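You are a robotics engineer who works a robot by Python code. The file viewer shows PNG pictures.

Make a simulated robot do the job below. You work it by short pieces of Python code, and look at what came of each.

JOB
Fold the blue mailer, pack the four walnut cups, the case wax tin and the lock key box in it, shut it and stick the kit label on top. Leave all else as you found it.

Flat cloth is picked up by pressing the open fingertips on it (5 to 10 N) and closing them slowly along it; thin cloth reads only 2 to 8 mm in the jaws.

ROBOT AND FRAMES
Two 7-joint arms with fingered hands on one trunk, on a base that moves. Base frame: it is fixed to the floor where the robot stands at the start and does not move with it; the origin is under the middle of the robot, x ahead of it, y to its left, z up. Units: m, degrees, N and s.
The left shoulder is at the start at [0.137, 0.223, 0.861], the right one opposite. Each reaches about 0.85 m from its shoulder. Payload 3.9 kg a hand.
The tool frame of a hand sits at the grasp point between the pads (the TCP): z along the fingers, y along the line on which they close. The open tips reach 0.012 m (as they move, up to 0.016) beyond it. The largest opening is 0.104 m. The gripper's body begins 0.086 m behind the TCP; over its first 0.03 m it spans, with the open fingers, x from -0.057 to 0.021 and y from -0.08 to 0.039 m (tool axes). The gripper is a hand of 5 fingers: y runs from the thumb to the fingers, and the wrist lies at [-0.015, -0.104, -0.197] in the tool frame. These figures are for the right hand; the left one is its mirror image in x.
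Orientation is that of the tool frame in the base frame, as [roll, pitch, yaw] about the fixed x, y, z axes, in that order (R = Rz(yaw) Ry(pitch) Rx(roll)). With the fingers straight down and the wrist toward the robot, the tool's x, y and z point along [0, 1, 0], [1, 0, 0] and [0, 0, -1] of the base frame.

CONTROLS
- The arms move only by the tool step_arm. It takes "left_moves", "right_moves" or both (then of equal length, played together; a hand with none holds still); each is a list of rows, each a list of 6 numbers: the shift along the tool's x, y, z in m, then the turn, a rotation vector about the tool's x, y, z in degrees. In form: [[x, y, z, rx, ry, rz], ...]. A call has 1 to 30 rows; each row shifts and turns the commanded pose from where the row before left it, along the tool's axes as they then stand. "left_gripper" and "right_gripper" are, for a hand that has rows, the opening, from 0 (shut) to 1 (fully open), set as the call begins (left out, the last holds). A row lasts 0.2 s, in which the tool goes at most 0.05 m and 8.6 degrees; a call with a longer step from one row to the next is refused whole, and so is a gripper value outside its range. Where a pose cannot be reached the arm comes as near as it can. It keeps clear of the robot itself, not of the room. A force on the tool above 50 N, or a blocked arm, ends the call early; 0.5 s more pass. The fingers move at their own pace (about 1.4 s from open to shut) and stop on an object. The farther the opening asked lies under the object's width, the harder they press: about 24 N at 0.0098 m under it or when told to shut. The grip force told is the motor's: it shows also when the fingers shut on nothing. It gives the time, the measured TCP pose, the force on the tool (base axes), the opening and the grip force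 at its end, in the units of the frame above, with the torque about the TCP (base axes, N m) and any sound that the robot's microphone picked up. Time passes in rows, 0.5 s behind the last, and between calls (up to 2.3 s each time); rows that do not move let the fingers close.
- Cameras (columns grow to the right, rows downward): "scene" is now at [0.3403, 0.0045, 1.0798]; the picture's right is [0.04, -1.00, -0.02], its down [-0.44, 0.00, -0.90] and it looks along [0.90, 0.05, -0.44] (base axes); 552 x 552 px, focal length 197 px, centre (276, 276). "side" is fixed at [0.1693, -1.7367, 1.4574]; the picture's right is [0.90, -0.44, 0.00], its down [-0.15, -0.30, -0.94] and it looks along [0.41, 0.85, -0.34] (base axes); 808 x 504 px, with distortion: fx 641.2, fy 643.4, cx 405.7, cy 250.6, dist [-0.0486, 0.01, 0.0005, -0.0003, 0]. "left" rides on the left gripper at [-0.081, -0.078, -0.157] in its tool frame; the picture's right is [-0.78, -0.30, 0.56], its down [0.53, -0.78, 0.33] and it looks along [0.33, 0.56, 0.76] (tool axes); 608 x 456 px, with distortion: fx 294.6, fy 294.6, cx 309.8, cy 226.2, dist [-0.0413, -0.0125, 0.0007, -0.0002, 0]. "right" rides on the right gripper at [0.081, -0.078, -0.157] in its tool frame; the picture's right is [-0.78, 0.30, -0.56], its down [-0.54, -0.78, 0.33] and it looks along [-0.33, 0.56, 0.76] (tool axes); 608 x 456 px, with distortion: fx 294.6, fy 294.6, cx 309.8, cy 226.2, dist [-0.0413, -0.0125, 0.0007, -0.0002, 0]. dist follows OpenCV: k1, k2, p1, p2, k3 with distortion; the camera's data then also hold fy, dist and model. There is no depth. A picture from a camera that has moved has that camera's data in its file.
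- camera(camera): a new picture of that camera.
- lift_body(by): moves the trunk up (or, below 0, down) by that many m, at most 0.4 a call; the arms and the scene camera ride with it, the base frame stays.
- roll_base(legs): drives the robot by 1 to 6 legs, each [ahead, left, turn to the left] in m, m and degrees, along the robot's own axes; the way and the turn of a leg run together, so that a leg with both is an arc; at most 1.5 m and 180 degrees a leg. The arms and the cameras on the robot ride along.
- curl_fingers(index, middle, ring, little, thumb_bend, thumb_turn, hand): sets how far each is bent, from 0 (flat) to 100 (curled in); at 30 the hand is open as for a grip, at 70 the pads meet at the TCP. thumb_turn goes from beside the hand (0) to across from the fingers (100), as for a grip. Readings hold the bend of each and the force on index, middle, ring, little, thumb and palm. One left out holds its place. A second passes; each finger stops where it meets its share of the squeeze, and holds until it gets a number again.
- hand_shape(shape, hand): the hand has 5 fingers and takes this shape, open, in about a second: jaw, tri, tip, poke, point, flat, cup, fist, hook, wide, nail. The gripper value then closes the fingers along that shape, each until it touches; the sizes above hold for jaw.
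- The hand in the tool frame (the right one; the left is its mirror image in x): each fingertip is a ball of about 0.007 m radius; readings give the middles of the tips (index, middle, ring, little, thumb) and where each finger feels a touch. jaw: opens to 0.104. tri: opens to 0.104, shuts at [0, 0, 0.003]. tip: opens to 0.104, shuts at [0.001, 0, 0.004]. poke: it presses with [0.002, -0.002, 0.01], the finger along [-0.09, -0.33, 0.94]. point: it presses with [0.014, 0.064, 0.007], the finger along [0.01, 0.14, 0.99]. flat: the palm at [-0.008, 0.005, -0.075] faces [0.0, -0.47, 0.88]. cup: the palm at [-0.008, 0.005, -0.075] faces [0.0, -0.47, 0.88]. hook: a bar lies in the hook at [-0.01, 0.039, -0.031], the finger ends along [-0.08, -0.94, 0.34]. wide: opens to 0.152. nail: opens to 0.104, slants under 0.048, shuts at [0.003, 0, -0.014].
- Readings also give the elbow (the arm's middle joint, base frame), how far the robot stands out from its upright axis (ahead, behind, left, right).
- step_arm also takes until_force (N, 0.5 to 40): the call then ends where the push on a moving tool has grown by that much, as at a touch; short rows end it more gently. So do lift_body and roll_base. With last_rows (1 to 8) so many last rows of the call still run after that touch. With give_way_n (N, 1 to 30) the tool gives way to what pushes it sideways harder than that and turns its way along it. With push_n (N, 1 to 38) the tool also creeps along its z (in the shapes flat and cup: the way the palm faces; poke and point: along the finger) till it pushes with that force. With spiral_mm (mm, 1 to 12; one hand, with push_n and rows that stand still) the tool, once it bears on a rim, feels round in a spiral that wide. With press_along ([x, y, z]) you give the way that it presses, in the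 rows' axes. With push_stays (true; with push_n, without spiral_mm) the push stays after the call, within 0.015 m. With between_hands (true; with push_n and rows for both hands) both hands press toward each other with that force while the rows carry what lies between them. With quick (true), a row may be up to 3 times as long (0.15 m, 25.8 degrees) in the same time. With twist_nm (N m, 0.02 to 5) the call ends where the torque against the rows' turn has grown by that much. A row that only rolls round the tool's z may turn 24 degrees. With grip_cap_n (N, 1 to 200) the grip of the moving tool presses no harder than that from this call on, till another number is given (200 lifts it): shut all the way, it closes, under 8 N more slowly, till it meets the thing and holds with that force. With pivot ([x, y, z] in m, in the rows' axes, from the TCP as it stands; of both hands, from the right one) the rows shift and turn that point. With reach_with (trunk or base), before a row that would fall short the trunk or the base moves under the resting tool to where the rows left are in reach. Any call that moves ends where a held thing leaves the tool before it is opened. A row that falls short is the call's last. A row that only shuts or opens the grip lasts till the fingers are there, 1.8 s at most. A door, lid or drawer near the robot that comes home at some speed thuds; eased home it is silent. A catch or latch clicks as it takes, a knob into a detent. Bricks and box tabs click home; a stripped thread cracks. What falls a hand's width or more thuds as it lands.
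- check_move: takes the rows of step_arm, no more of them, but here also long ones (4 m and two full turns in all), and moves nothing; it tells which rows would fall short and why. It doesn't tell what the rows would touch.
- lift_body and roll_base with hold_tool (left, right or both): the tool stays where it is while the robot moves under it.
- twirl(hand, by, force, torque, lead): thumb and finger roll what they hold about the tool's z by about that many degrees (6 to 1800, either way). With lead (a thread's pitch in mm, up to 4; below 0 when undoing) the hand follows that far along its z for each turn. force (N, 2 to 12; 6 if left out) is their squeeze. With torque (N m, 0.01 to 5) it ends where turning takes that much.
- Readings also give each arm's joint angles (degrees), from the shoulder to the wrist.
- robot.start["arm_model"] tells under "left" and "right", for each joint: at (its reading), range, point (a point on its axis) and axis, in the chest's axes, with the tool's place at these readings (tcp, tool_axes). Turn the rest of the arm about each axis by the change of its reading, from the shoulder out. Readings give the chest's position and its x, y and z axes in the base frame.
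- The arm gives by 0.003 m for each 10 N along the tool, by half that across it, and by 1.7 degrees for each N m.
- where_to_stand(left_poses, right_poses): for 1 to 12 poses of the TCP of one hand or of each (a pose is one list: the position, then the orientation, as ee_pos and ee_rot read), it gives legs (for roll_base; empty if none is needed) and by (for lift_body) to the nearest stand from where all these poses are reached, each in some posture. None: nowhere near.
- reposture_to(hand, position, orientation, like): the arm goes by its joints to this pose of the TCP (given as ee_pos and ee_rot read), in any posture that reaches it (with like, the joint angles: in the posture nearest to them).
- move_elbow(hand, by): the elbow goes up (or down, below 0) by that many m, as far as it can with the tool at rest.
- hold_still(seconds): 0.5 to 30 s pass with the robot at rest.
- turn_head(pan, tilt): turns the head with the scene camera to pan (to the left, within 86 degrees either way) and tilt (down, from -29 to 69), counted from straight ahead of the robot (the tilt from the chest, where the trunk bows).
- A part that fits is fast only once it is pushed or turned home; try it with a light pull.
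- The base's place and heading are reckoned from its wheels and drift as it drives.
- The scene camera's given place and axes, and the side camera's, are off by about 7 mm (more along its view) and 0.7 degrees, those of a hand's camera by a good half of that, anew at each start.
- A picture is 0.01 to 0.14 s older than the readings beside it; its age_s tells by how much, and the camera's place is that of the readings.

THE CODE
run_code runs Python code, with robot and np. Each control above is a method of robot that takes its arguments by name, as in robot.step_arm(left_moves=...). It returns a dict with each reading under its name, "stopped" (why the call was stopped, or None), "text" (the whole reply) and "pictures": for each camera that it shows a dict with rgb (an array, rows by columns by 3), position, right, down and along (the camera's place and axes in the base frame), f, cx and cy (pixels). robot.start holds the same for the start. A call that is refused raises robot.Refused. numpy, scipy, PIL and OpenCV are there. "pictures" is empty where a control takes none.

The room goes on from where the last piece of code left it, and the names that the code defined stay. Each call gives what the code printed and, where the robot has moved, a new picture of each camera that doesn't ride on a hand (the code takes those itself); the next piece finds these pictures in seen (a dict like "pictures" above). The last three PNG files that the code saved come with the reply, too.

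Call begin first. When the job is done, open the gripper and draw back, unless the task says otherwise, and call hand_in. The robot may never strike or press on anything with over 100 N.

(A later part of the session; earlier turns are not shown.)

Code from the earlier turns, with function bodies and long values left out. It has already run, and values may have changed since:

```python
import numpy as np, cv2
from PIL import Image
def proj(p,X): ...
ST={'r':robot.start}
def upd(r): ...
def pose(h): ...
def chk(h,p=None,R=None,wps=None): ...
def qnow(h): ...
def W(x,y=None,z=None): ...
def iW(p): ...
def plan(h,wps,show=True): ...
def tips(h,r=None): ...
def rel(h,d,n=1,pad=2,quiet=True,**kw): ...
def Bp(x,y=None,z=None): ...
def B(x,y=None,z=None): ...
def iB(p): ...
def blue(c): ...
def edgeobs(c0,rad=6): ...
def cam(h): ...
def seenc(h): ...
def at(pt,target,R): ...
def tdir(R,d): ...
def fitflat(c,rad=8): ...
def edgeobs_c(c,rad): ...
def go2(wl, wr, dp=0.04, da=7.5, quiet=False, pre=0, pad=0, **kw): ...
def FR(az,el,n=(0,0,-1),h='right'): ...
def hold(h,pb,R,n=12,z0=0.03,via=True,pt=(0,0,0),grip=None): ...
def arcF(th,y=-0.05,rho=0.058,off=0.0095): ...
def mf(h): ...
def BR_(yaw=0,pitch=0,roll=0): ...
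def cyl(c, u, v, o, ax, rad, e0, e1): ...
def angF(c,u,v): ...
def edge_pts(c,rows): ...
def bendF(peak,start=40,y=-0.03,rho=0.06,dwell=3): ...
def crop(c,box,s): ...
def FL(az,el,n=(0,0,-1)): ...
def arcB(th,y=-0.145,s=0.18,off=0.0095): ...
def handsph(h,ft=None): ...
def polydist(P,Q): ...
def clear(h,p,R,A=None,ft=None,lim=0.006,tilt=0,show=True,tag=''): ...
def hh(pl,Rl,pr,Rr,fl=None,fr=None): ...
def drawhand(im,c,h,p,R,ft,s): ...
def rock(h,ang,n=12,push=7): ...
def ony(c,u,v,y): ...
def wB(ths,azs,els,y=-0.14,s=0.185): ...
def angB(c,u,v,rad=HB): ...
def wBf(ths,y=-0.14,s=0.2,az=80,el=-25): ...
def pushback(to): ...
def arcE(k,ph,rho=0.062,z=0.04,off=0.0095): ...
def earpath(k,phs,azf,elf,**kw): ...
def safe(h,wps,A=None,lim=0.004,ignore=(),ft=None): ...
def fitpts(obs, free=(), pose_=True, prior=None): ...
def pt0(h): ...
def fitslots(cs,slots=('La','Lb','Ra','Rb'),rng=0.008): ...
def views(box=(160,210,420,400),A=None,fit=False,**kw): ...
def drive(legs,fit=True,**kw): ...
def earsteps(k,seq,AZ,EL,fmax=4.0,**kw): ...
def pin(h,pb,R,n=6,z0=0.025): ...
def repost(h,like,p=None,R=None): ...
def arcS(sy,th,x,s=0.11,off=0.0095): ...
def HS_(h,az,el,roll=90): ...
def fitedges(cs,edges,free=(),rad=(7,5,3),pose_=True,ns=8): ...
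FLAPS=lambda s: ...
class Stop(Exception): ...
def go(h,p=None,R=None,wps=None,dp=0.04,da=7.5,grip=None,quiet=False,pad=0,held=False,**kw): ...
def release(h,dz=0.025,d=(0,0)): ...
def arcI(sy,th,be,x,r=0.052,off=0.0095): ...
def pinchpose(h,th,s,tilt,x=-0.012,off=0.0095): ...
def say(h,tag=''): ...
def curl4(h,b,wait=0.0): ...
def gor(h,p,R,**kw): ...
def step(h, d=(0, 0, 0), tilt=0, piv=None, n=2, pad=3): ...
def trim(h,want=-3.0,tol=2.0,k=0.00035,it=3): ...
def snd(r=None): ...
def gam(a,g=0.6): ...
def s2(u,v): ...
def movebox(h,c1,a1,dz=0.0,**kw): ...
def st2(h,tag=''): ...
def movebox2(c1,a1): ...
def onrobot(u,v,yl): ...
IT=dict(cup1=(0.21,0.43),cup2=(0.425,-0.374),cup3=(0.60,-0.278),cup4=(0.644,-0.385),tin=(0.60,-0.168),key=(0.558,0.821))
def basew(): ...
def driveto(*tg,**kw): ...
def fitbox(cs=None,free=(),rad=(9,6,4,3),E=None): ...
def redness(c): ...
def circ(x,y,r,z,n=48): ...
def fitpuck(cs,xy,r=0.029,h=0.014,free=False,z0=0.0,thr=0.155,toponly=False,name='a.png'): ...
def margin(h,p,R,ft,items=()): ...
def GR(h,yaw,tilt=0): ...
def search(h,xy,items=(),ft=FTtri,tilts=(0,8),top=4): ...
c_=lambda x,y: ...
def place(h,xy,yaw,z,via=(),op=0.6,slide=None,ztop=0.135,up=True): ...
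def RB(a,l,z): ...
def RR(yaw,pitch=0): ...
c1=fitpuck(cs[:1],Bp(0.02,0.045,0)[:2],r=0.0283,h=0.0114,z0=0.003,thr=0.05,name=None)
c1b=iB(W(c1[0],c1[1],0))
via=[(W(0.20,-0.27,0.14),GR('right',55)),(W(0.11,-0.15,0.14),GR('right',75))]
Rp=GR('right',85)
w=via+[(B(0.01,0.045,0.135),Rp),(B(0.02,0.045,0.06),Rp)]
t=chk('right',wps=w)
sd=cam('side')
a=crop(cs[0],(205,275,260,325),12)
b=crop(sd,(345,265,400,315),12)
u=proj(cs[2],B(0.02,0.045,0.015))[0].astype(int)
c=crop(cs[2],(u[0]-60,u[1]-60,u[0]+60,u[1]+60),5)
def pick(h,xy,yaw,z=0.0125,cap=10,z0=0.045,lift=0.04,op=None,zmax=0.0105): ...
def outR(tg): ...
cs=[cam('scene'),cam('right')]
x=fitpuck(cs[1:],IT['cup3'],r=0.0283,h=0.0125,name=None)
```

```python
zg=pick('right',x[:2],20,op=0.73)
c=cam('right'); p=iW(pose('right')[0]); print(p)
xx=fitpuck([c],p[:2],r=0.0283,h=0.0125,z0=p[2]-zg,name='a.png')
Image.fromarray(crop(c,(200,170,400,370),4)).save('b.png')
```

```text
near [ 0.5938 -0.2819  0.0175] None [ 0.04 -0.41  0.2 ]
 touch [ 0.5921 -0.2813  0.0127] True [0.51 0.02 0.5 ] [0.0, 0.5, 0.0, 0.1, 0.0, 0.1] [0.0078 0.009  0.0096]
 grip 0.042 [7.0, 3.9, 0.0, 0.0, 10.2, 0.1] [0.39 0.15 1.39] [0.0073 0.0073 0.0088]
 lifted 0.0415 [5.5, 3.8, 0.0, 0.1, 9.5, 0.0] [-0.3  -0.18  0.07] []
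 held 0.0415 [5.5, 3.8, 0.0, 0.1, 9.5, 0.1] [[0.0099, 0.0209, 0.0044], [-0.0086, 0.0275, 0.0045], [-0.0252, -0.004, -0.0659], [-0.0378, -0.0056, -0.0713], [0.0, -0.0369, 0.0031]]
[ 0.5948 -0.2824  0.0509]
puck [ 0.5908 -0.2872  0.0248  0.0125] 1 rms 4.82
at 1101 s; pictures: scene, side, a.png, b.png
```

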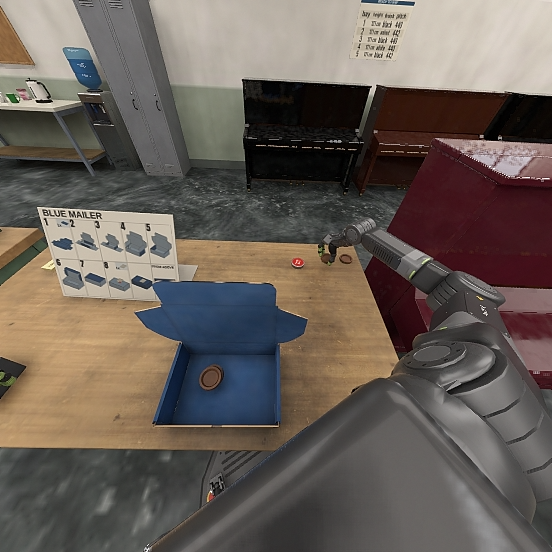

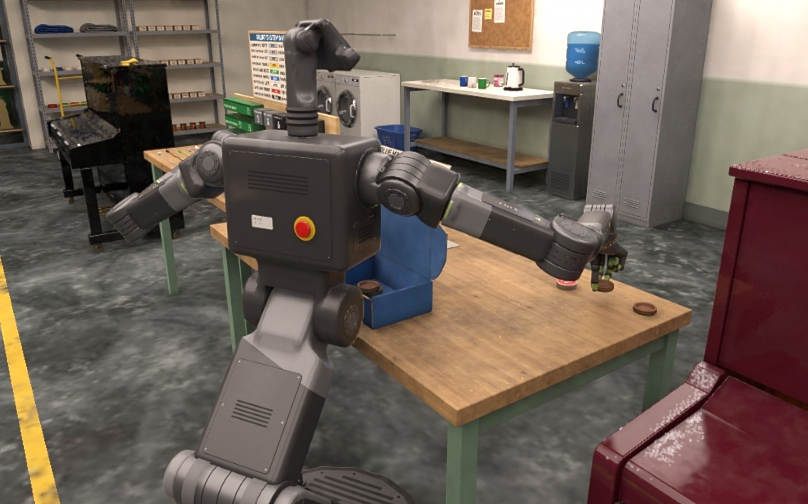

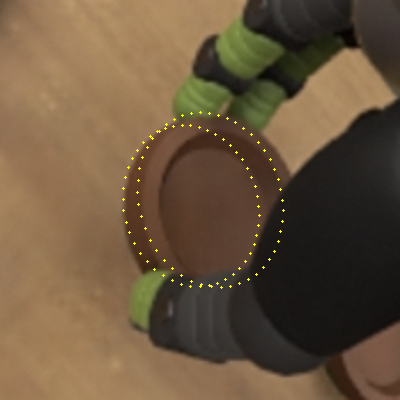

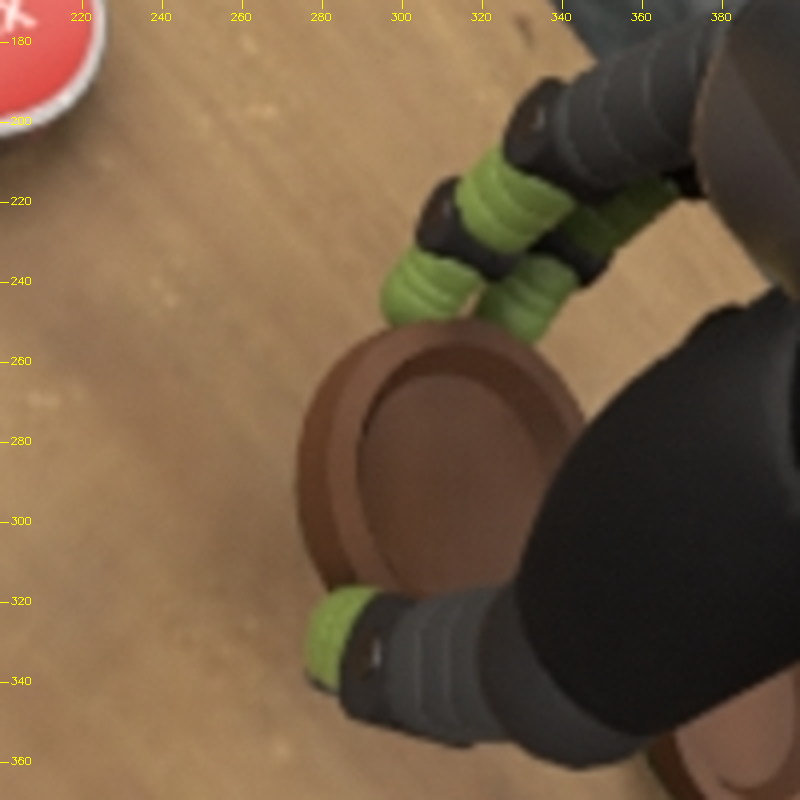

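```python
def circum(h):
    T=np.array(ST['r'][h+'_fingertips'])[[0,1,4],:2]; A=2*(T[1:]-T[0]); b=(T[1:]**2).sum(1)-(T[0]**2).sum(); c=np.linalg.solve(A,b); return c.round(4),round(float(np.linalg.norm(T[0]-c)),4)
print(circum('right'))
p,R=pose('right'); q=iW(p)
go('right',W(q[0],q[1],0.02),R,dp=0.008,quiet=True)
r=gor('right',W(q[0],q[1],0.006),R,dp=0.002,until_force=1.5,quiet=True); print(iW(pose('right')[0]),circum('right'))
cc=circum('right')[0]; p,R=pose('right'); ctr=iW(p+R@np.r_[cc,0])[:2]; print('centre by touch',ctr)
r=upd(robot.step_arm(right_moves=[[0.0]*6]*4,right_gripper=0.76))
go('right',W(ctr[0],ctr[1],0.07),R,dp=0.012,quiet=True,pad=2)
x=fitpuck([cam('right')],ctr,r=0.0283,h=0.0125); print(fitpuck([cam('scene')],ctr,r=0.0283,h=0.0125,name=None))
```

```text
(array([-0.0099, -0.0055]), 0.033)
[ 0.5932 -0.284   0.0115] (array([-0.011 , -0.0055]), 0.0331)
centre by touch [ 0.5919 -0.2962]
puck [ 0.5907 -0.2933  0.0283  0.0125] 1 rms 0.72
puck [ 0.5926 -0.293   0.0283  0.0125] 1 rms 0.32
[ 0.5926 -0.293   0.0283  0.0125]
at 1108 s; pictures: scene, side, a.png
```

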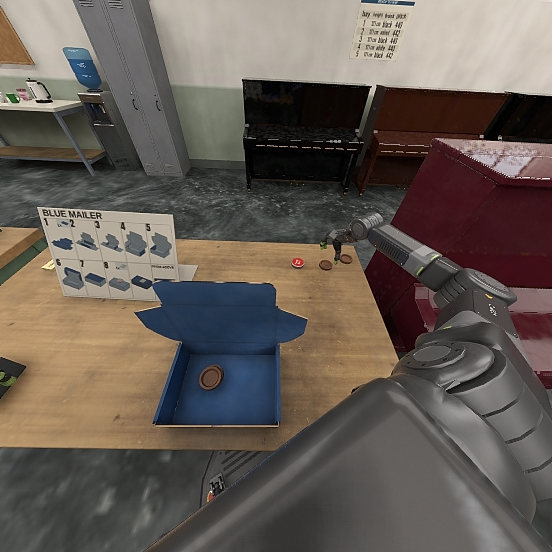

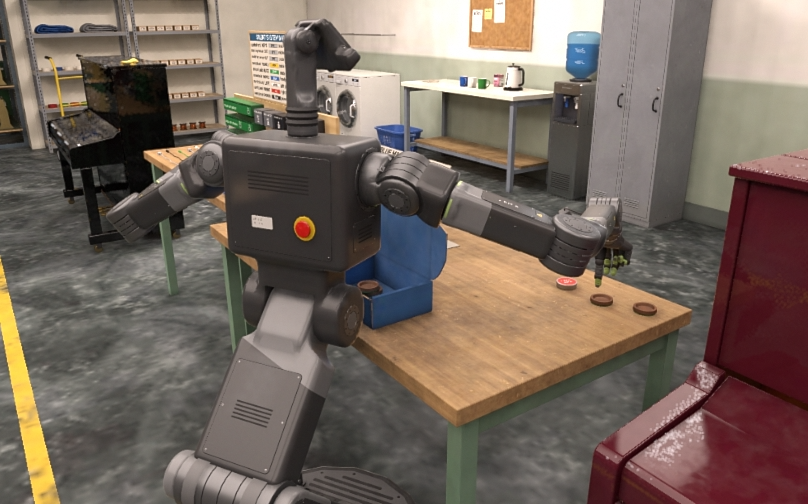

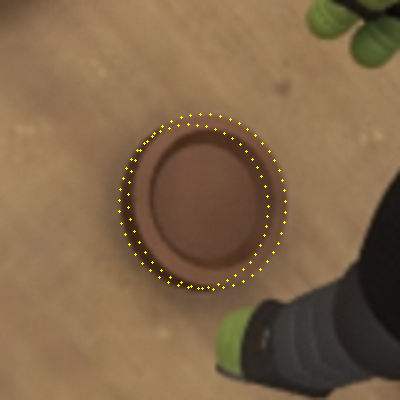

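```python
def settle(h,tgt,R,tol=0.0012,it=3):
    for i in range(it):
        e=tgt-pose(h)[0]
        if np.abs(e).max()<tol: break
        gor(h,tgt,R,dp=0.004,quiet=True,pad=2)
def pick(h,xy,yaw,cap=10,z0=0.045,lift=0.03,op=0.76,g=0.40,z=0.0125):
    R=GR(h,yaw)
    go(h,W(xy[0],xy[1],z0),R,quiet=True,grip=op,pad=2)
    r=go(h,W(xy[0],xy[1],z+0.008),R,dp=0.005,until_force=3,quiet=True)
    if r['stopped'] and max(r[h+'_finger forces'])>1: raise Stop('touched early')
    settle(h,W(xy[0],xy[1],z+0.006),R); print(' near',iW(pose(h)[0]).round(4))
    r=rel(h,(0,0,-0.014),n=7,pad=0,until_force=2); print(' touch',iW(pose(h)[0]).round(4),r['stopped'] is not None,mf(h),r[h+'_finger forces'],tips(h)[[0,1,4],2].round(4))
    if max(r[h+'_finger forces'])>0.3: rel(h,(0,0,0.001),pad=2)
    if tips(h)[[0,1,4],2].min()>0.0105: raise Stop('too high')
    r=upd(robot.step_arm(**{h+'_moves':[[0.0]*6]*8,h+'_gripper':g},grip_cap_n=cap)); print(' grip',r[h+'_grip_width'],r[h+'_finger forces'],mf(h),tips(h)[[0,1,4],2].round(4),circum(h))
    p,R=pose(h); r=go(h,p+[0,0,lift],R,dp=0.008,quiet=True,pad=4); print(' lifted',r[h+'_grip_width'],r[h+'_finger forces'],mf(h),snd(),circum(h))
    r=upd(robot.hold_still(seconds=2)); print(' held',r[h+'_grip_width'],r[h+'_finger forces'],circum(h))
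    return iW(p)[2]
zg=pick('right',np.array([0.592,-0.2965]),20)
c=cam('right'); Image.fromarray(crop(c,(200,170,400,370),4)).save('b.png')
```

```text
near [ 0.5912 -0.2948  0.0184]
 touch [ 0.5926 -0.297   0.0124] True [ 0.26 -0.95  0.5 ] [0.1, 0.1, 0.1, 0.0, 0.0, 0.1] [0.0082 0.0081 0.0086]
 grip 0.0484 [4.0, 5.4, 0.1, 0.0, 9.2, 0.1] [0.22 0.04 0.24] [0.0091 0.0091 0.0091] (array([ 0.0012, -0.0003]), 0.0326)
 lifted 0.0487 [4.0, 5.2, 0.0, 0.1, 9.2, 0.0] [ 0.11 -0.15  0.01] [] (array([ 0.0012, -0.0003]), 0.0326)
 held 0.0487 [4.2, 5.1, 0.0, 0.0, 9.1, 0.0] (array([ 0.0012, -0.0002]), 0.0326)
at 1120 s; pictures: scene, side, b.png
```

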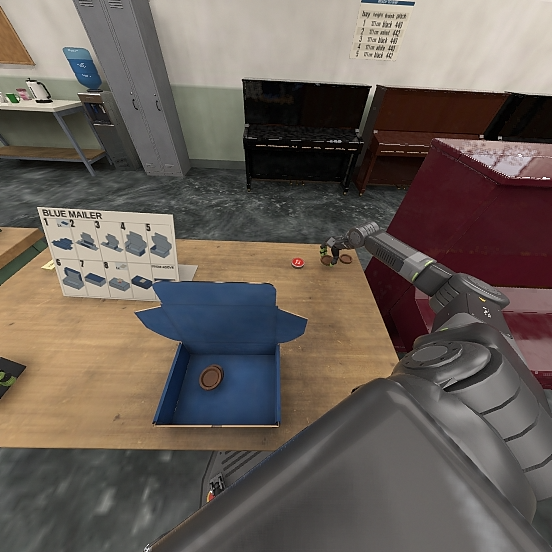

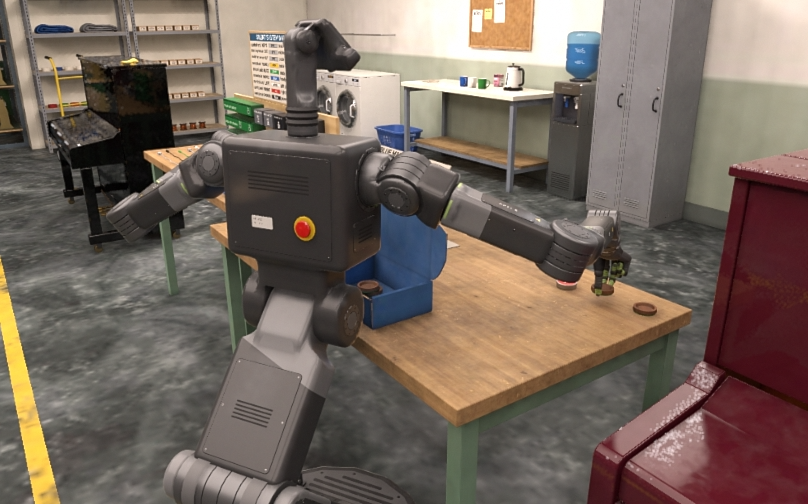

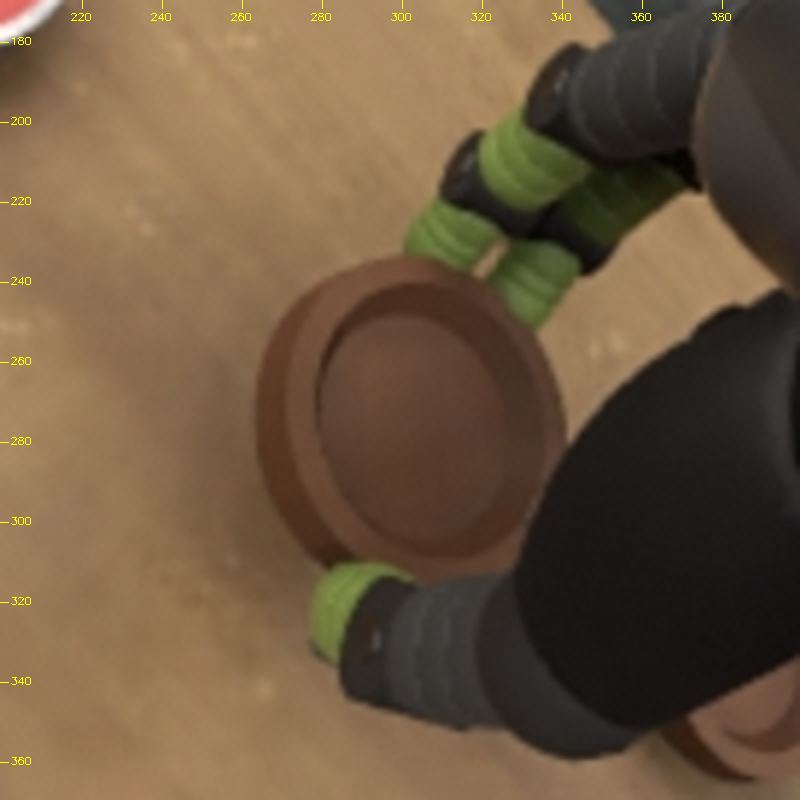

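```python
def carryR():
    q=iW(pose('right')[0]); go('right',W(q[0]-0.03,min(q[1],-0.27),0.055),GR('right',25),dp=0.02,quiet=True)
    driveto((-0.36,-0.05,30)); cs=fitbox()
    go('right',W(0.15,-0.22,0.06),GR('right',65),dp=0.025,quiet=True,pad=2); print(' hold',ST['r']['right_grip_width'],ST['r']['right_finger forces'],circum('right'),qnow('right').round())
    return cs
cs=carryR()
cc,rr=circum('right')
if abs(cc[0])<0.006:
    place('right',(0.02,-0.045),85,zg+0.003,via=[(W(0.12,-0.17,0.11),GR('right',75))],op=0.68,ztop=0.11)
cs=views(box=(150,200,350,370))
```

```text
base [-0.353 -0.05  30.1  ] None []
edges {'c': array([0.1217, 0.0501]), 'a': -0.15110287763962518} {} 78 0.61
 hold 0.048 [4.0, 5.4, 0.0, 0.0, 9.1, 0.0] (array([ 0.0012, -0.0002]), 0.0326) [  4. 100. -34. 114. 108. -21. -31.]
 above [ 0.0219 -0.0459  0.0275] 0.0483 [ 0.25  0.19 -0.77]
 touch [ 0.0214 -0.045   0.0146] True [0.58 0.52 0.1 ]
 open 0.071 [0.0, 0.0, 0.1, 0.1, 0.1, 0.0] []
[]
at 1135 s; pictures: scene, side, a.png, b.png
```

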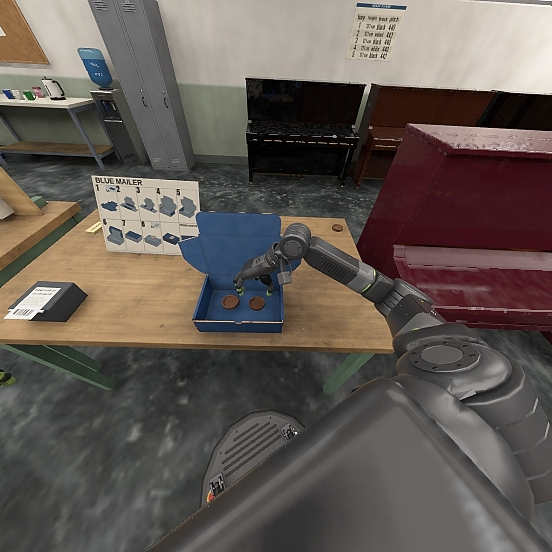

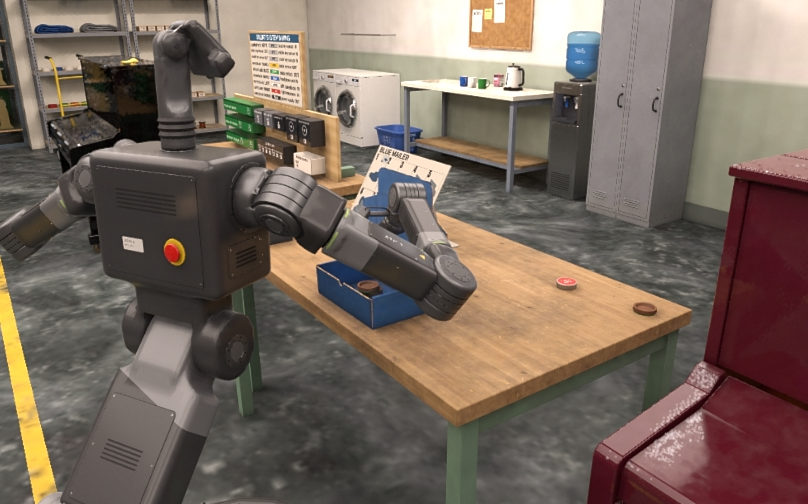

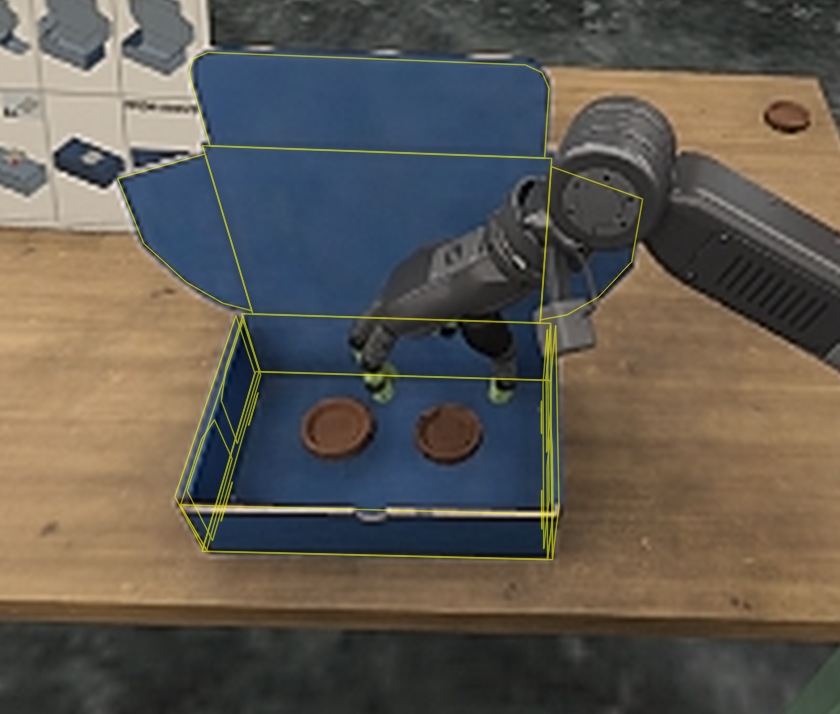

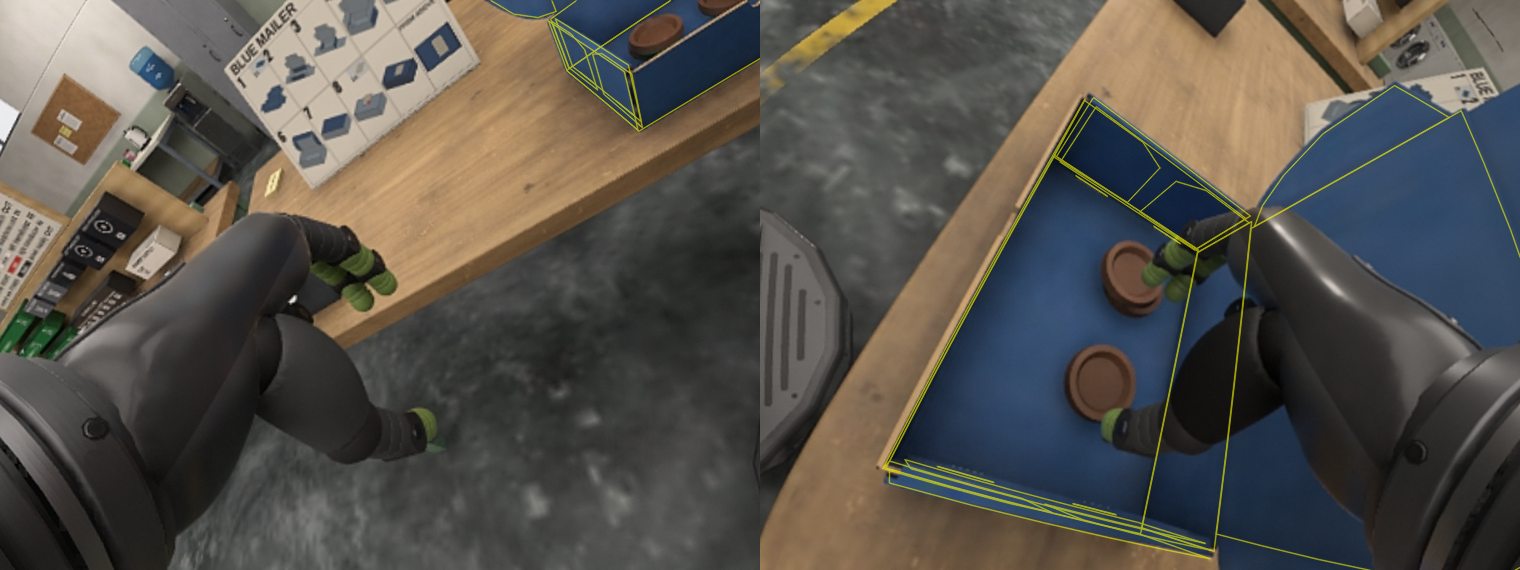

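```python
def outR(tg):
    go('right',wps=[(W(0.11,-0.17,0.125),GR('right',75)),(W(0.19,-0.29,0.11),GR('right',50)),tg],dp=0.035,quiet=True); print(qnow('right'),snd())
outR((W(0.34,-0.36,0.09),GR('right',15)))
driveto((-0.10,-0.07,30))
t=chk('right',wps=[(W(0.64,-0.39,0.075),GR('right',15)),(W(0.64,-0.39,0.006),GR('right',15))])
go('right',W(0.635,-0.39,0.075),GR('right',15),quiet=True,pad=2,grip=0.76); print(qnow('right'),iW(ST['r']['right_elbow']))
cs=[cam('scene'),cam('right')]
fitpuck(cs[:1],IT['cup4'],r=0.0283,h=0.0125,name=None); x=fitpuck(cs[1:],IT['cup4'],r=0.0283,h=0.0125)
Image.fromarray(cs[1]['rgb']).save('b.png')
```

```text
[-33.4 109.2  -3.9  81.  111.6 -16.6   7.2] []
base [-0.105 -0.072 30.   ] None []
right hand would fall short: row 2 (row 2: joint 1, 5 at its end (1 is at the shoulder); short by 0.035 m and 0.0 degrees; another posture of the arm reaches the last pose; with reach_with the robot looks for a place from which the rows are in reach)
right fingertips at the last pose, as now bent (base frame): [[1.358, -0.672, 0.781], [1.365, -0.688, 0.781], [1.327, -0.723, 0.84], [1.33, -0.734, 0.847], [1.284, -0.715, 0.782]]
[-60.7 109.5  24.3  64.3 126.1 -22.4 -10.6] [ 0.2762 -0.4619  0.4173]
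puck [ 0.6353 -0.3907  0.0283  0.0125] 1 rms 0.31
puck [ 0.6338 -0.3921  0.0283  0.0125] 1 rms 0.45
at 1143 s; pictures: scene, side, a.png, b.png
```

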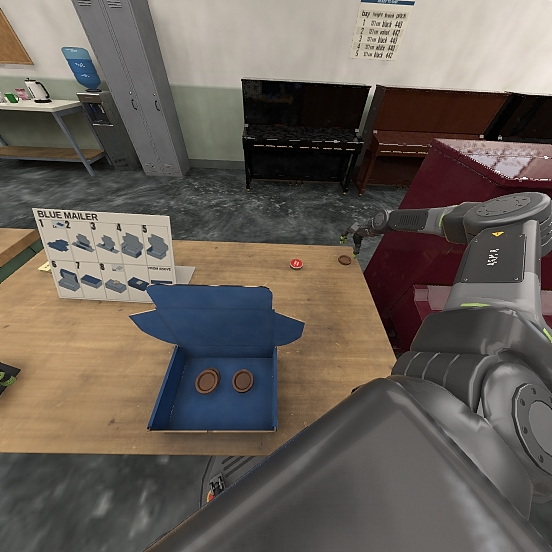

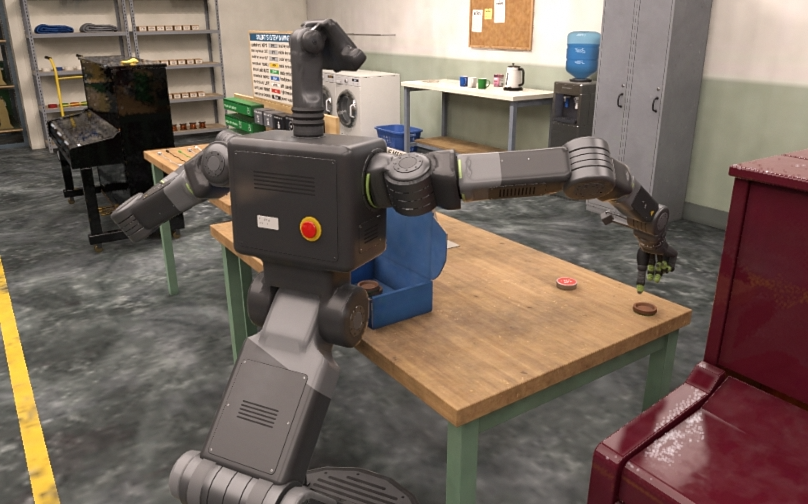

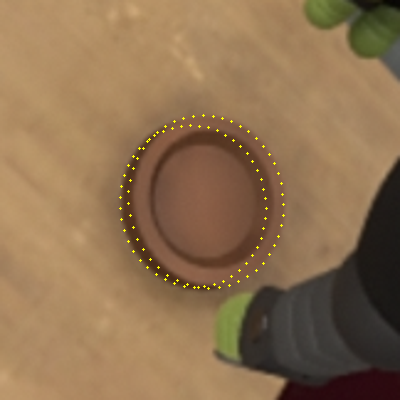

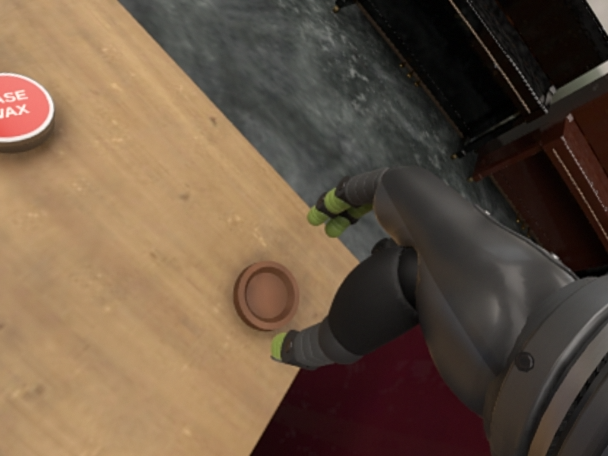

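```python
x4=x.copy()
go('right',W(0.57,-0.31,0.15),GR('right',15),quiet=True); print(qnow('right'))
repost('right',[38,66,-28,85,62,-65,14]); print(iW(ST['r']['right_elbow']),snd())
tg=x4[:2]+np.array([0.0015,-0.0025])
t=chk('right',wps=[(W(tg[0],tg[1],0.05),GR('right',15)),(W(tg[0],tg[1],0.006),GR('right',15))])
if 'every' in t:
    zg=pick('right',tg,15); print(qnow('right'))
    c=cam('right'); Image.fromarray(crop(c,(200,170,400,370),4)).save('b.png')
```

```text
[-26.6 126.4 -13.9  93.7 105.4 -11.7  30.4]
target [ 25.  82. -22.  93.  67. -57.  26.] 0.0
[ 23.   83.  -21.   94.1  67.6 -55.7  26.6] None
[ 0.2146 -0.5134  0.3494] []
every row is in reach
right fingertips at the last pose, as now bent (base frame): [[1.358, -0.676, 0.783], [1.365, -0.692, 0.783], [1.324, -0.729, 0.842], [1.326, -0.739, 0.849], [1.277, -0.722, 0.784]]
 near [ 0.6365 -0.3936  0.0181]
 touch [ 0.6363 -0.3933  0.0118] True [-0.38  0.16  1.9 ] [0.0, 2.1, 0.1, 0.0, 0.1, 0.1] [0.0081 0.0084 0.0085]
 grip 0.0486 [5.3, 4.5, 0.0, 0.1, 9.1, 0.0] [ 0.1  -0.07  0.29] [0.0088 0.008  0.0096] (array([0.0015, 0.0006]), 0.0325)
 lifted 0.0486 [5.0, 4.5, 0.0, 0.0, 9.1, 0.0] [-0.16  0.06 -0.27] [] (array([0.0015, 0.0006]), 0.0325)
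 held 0.0486 [5.2, 4.4, 0.0, 0.0, 9.1, 0.1] (array([0.0015, 0.0005]), 0.0325)
[ 29.1  68.  -22.   61.6  72.9 -48.9  -4.9]
at 1160 s; pictures: scene, side, b.png
```

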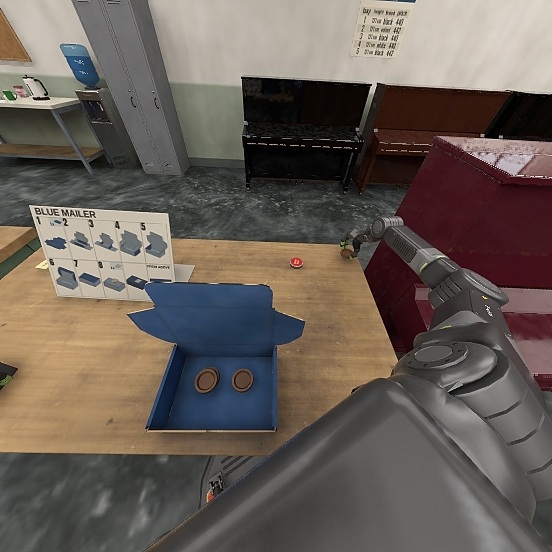

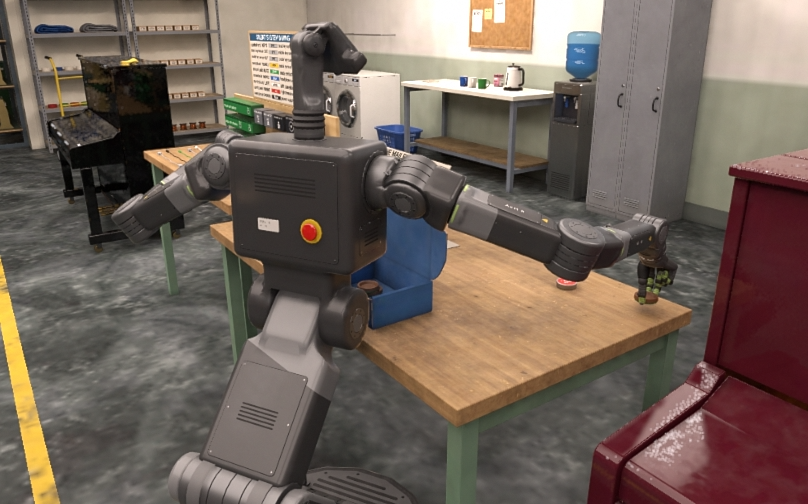

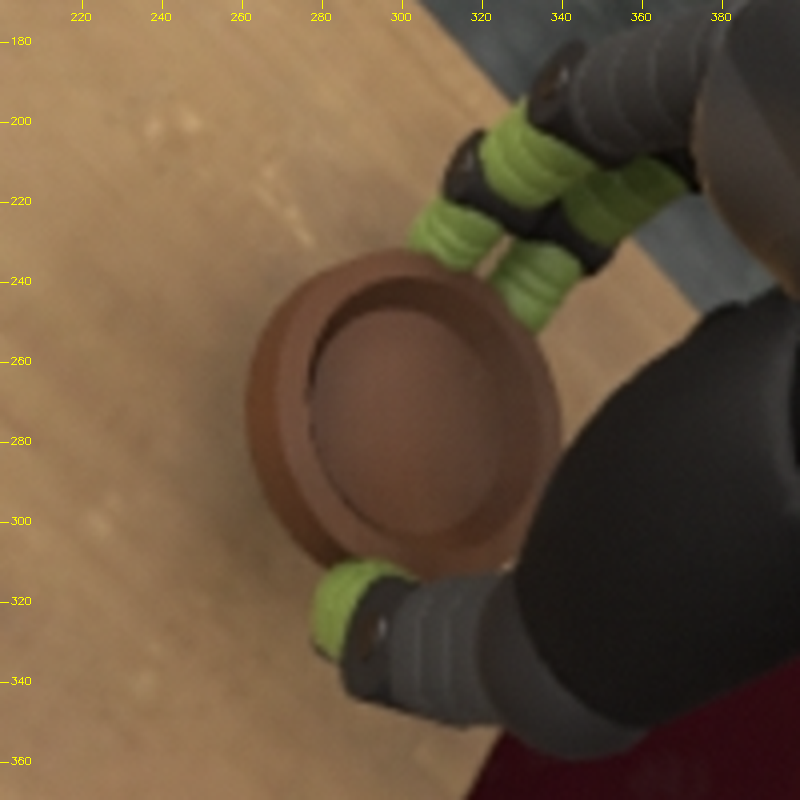

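```python
def carryR():
    go('right',W(0.58,-0.25,0.06),GR('right',20),dp=0.02,quiet=True)
    driveto((-0.32,-0.0,30),(-0.32,-0.0,10)); upd(robot.turn_head(pan=-10,tilt=45)); print(iW(pose('right')[0]).round(3),iW(pose('left')[0]).round(3)); cs=fitbox()
    go('right',W(0.17,-0.20,0.07),GR('right',55),dp=0.025,quiet=True,pad=2); print(' hold',ST['r']['right_grip_width'],ST['r']['right_finger forces'],circum('right'),qnow('right').round())
    return cs
cs=carryR()
c3=fitpuck(cs[:1],Bp(0.022,-0.045,0)[:2],r=0.0283,h=0.0125,z0=0.003,thr=0.05,name=None); c3b=iB(W(c3[0],c3[1],0)); print(c3b)
cc,rr=circum('right')
if abs(cc[0])<0.006:
    place('right',(c3b[0]+0.0015,c3b[1]-0.002),85,zg+0.003+0.0125,via=[(W(0.12,-0.16,0.11),GR('right',75))],op=0.68,ztop=0.11)
cs=views(box=(150,200,350,370))
```

```text
base [-0.318 -0.005 10.   ] None []
[ 0.266 -0.404  0.061] [-0.019  0.385  0.2  ]
edges {'c': array([0.1216, 0.051 ]), 'a': -0.132478542015811} {} 98 0.77
 hold 0.0485 [4.9, 4.4, 0.1, 0.0, 8.9, 0.0] (array([0.0015, 0.0004]), 0.0326) [ 30.  62. -32. 109.  75. -61. -15.]
puck [0.1394 0.0044 0.0283 0.0125] 1 rms 0.32
[ 0.0179 -0.0466  0.    ]
 above [ 0.02   -0.0482  0.0404] 0.0472 [ 0.26 -0.03 -0.1 ]
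 touch [ 0.0182 -0.048   0.029 ] True [-0.24  0.44  0.6 ]
 open 0.0725 [0.0, 0.0, 0.0, 0.1, 0.0, 0.0] []
[]
at 1179 s; pictures: scene, side, a.png, b.png
```

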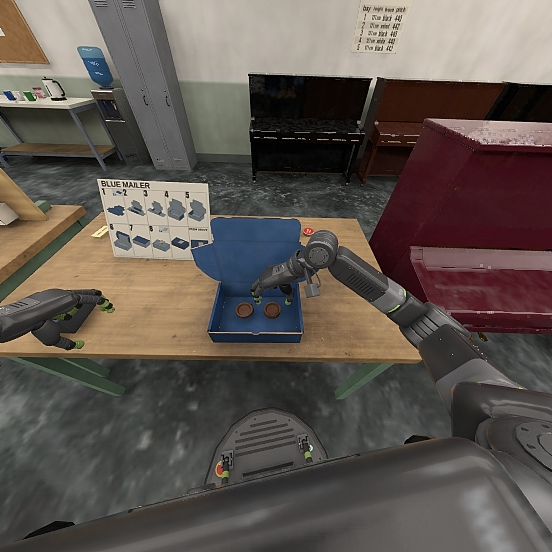

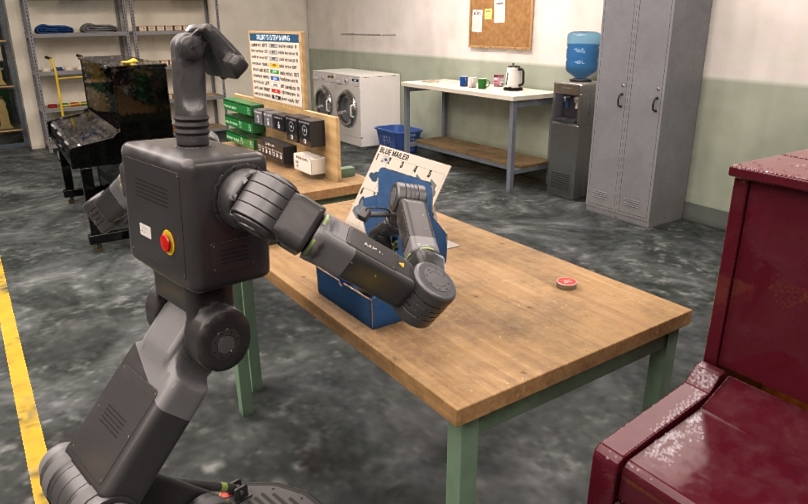

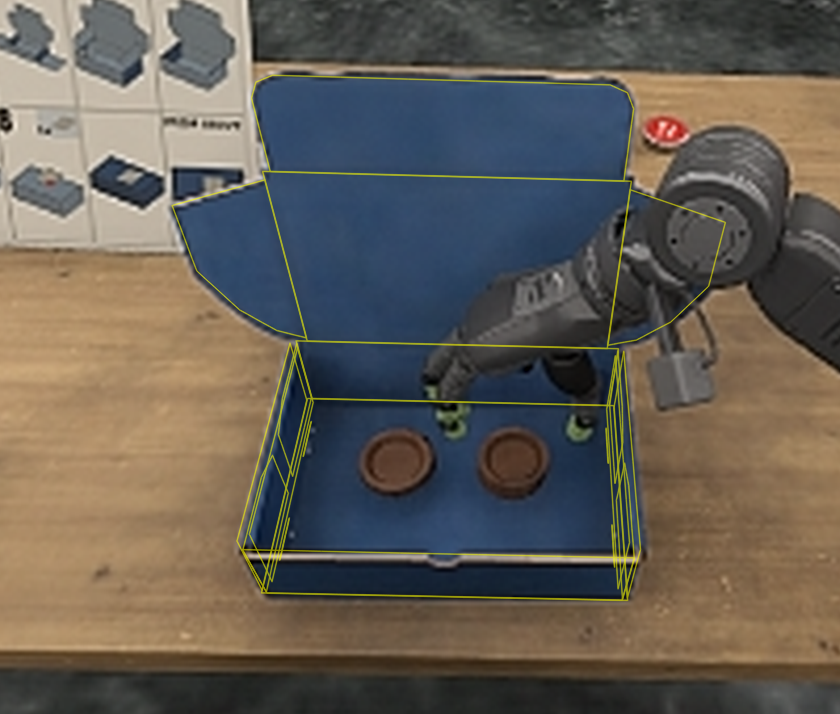

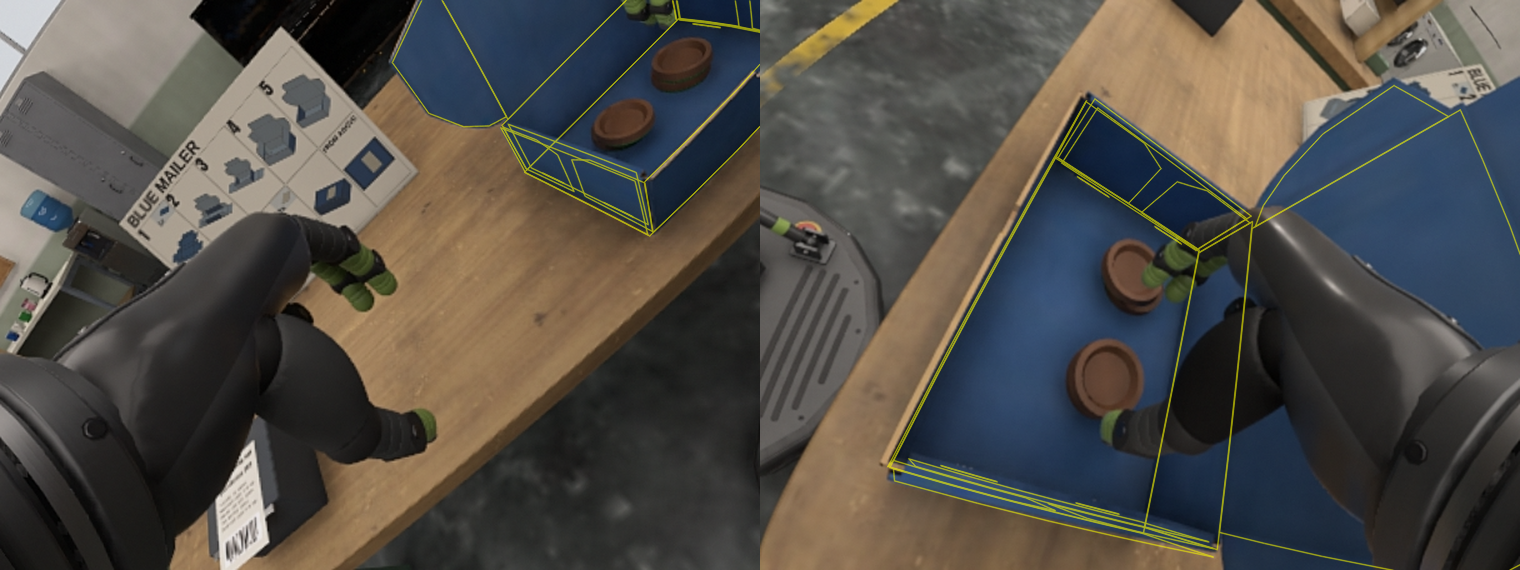

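```python
go('right',wps=[(W(0.11,-0.16,0.125),GR('right',75)),(W(0.18,-0.22,0.10),GR('right',45)),(W(0.27,-0.38,0.08),GR('right',0))],dp=0.035,quiet=True); print(qnow('right'),snd())
driveto((-0.30,-0.075,30),(-0.11,-0.075,30)); upd(robot.turn_head(pan=-30,tilt=45)); print(iW(pose('right')[0]).round(3))
go('right',W(0.592,-0.175,0.08),GR('right',25),quiet=True,pad=2,grip=0.76); print(qnow('right'),iW(ST['r']['right_elbow']))
cs=[cam('scene'),cam('right')]
fitpuck(cs[:1],IT['tin'],r=0.0255,h=0.017,toponly=True,thr=0.25,name=None); fitpuck(cs[1:],IT['tin'],r=0.0255,h=0.017,toponly=True,thr=0.25,name=None); x=fitpuck(cs,IT['tin'],r=0.0255,h=0.017,toponly=True,thr=0.25,free=True)
Image.fromarray(cs[1]['rgb']).save('b.png')
```

```text
[ 30.8  65.  -24.8  91.7  53.4 -61.3  24.5] []
base [-0.116 -0.067 29.9  ] None []
[ 0.57  -0.227  0.082]
[ 40.7  55.6 -29.   84.3  51.2 -64.5  17.3] [ 0.2623 -0.4139  0.2356]
puck [ 0.5957 -0.1722  0.0255  0.017 ] 1 rms 0.2
puck [ 0.5937 -0.1717  0.0252  0.017 ] 1 rms 0.47
puck [ 0.5924 -0.1713  0.0247  0.0194] 2 rms 0.28
at 1189 s; pictures: scene, side, a.png, b.png
```

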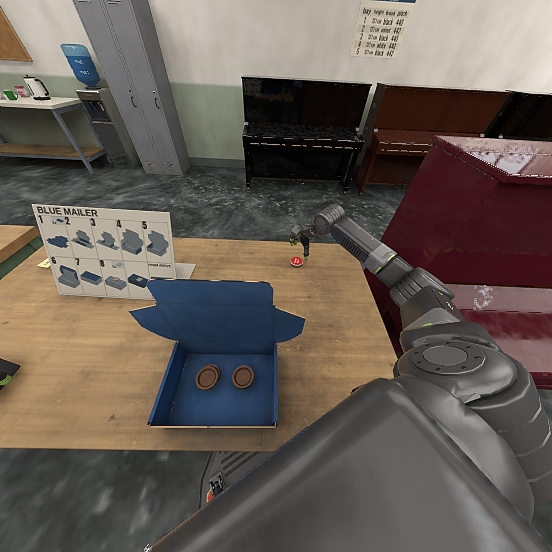

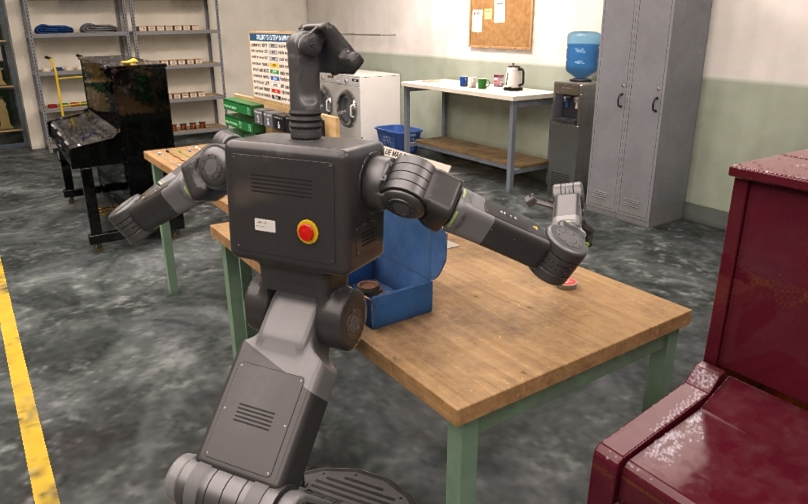

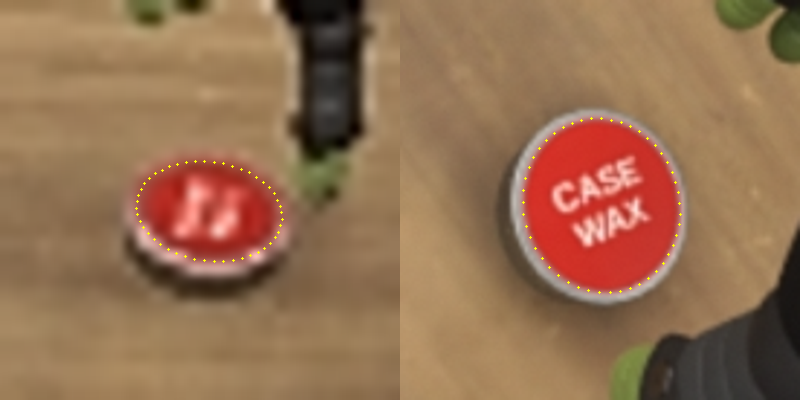

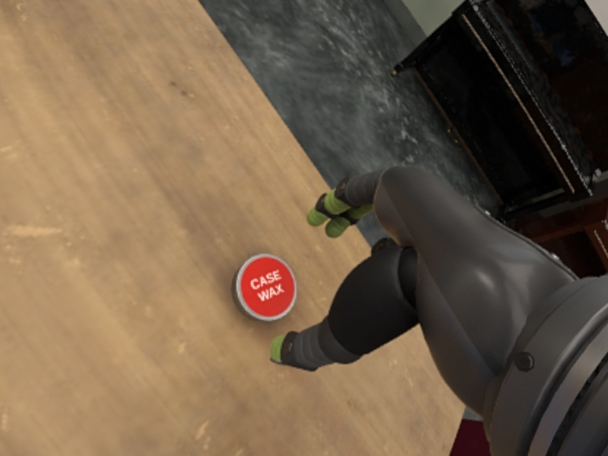

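```python
zg=pick('right',np.array([0.5948,-0.1735]),25,cap=12,g=0.36,z0=0.05)
cc,rr=circum('right')
if abs(cc[0])<0.005:
    cs=carryR()
    print(iB(W(*fitpuck(cs[:1],Bp(0.02,-0.047,0)[:2],r=0.0283,h=0.026,z0=0.003,thr=0.05,name=None)[:2],0)))
cs=views(box=(150,200,350,370))
```

```text
near [ 0.5942 -0.1745  0.0206]
 touch [ 0.5945 -0.1743  0.0117] True [ 0.25 -0.34  0.2 ] [0.0, 0.2, 0.0, 0.0, 0.0, 0.0] [0.0077 0.0077 0.0086]
 grip 0.0469 [6.1, 5.8, 0.0, 0.0, 11.7, 0.1] [0.05 0.01 0.02] [0.0074 0.0078 0.0092] (array([ 0.0017, -0.0011]), 0.0322)
 lifted 0.0465 [5.8, 5.8, 0.0, 0.0, 11.7, 0.0] [ 0.04 -0.22 -0.61] [] (array([ 0.0017, -0.0011]), 0.0322)
 held 0.0456 [5.6, 5.8, 0.0, 0.0, 11.5, 0.0] (array([ 0.0017, -0.0013]), 0.0323)
base [-0.319 -0.007 10.2  ] None []
[ 0.28  -0.405  0.062] [-0.018  0.385  0.2  ]
edges {'c': array([0.1208, 0.0525]), 'a': -0.29169200870047124} {} 97 0.76
 hold 0.0459 [4.8, 6.9, 0.0, 0.1, 11.6, 0.0] (array([ 0.0008, -0.0009]), 0.0321) [ 29.  62. -30. 110.  74. -62. -15.]
puck [0.138  0.0042 0.0283 0.026 ] 1 rms 0.51
[ 0.0175 -0.0481  0.    ]
at 1210 s; pictures: scene, side, a.png, b.png
```

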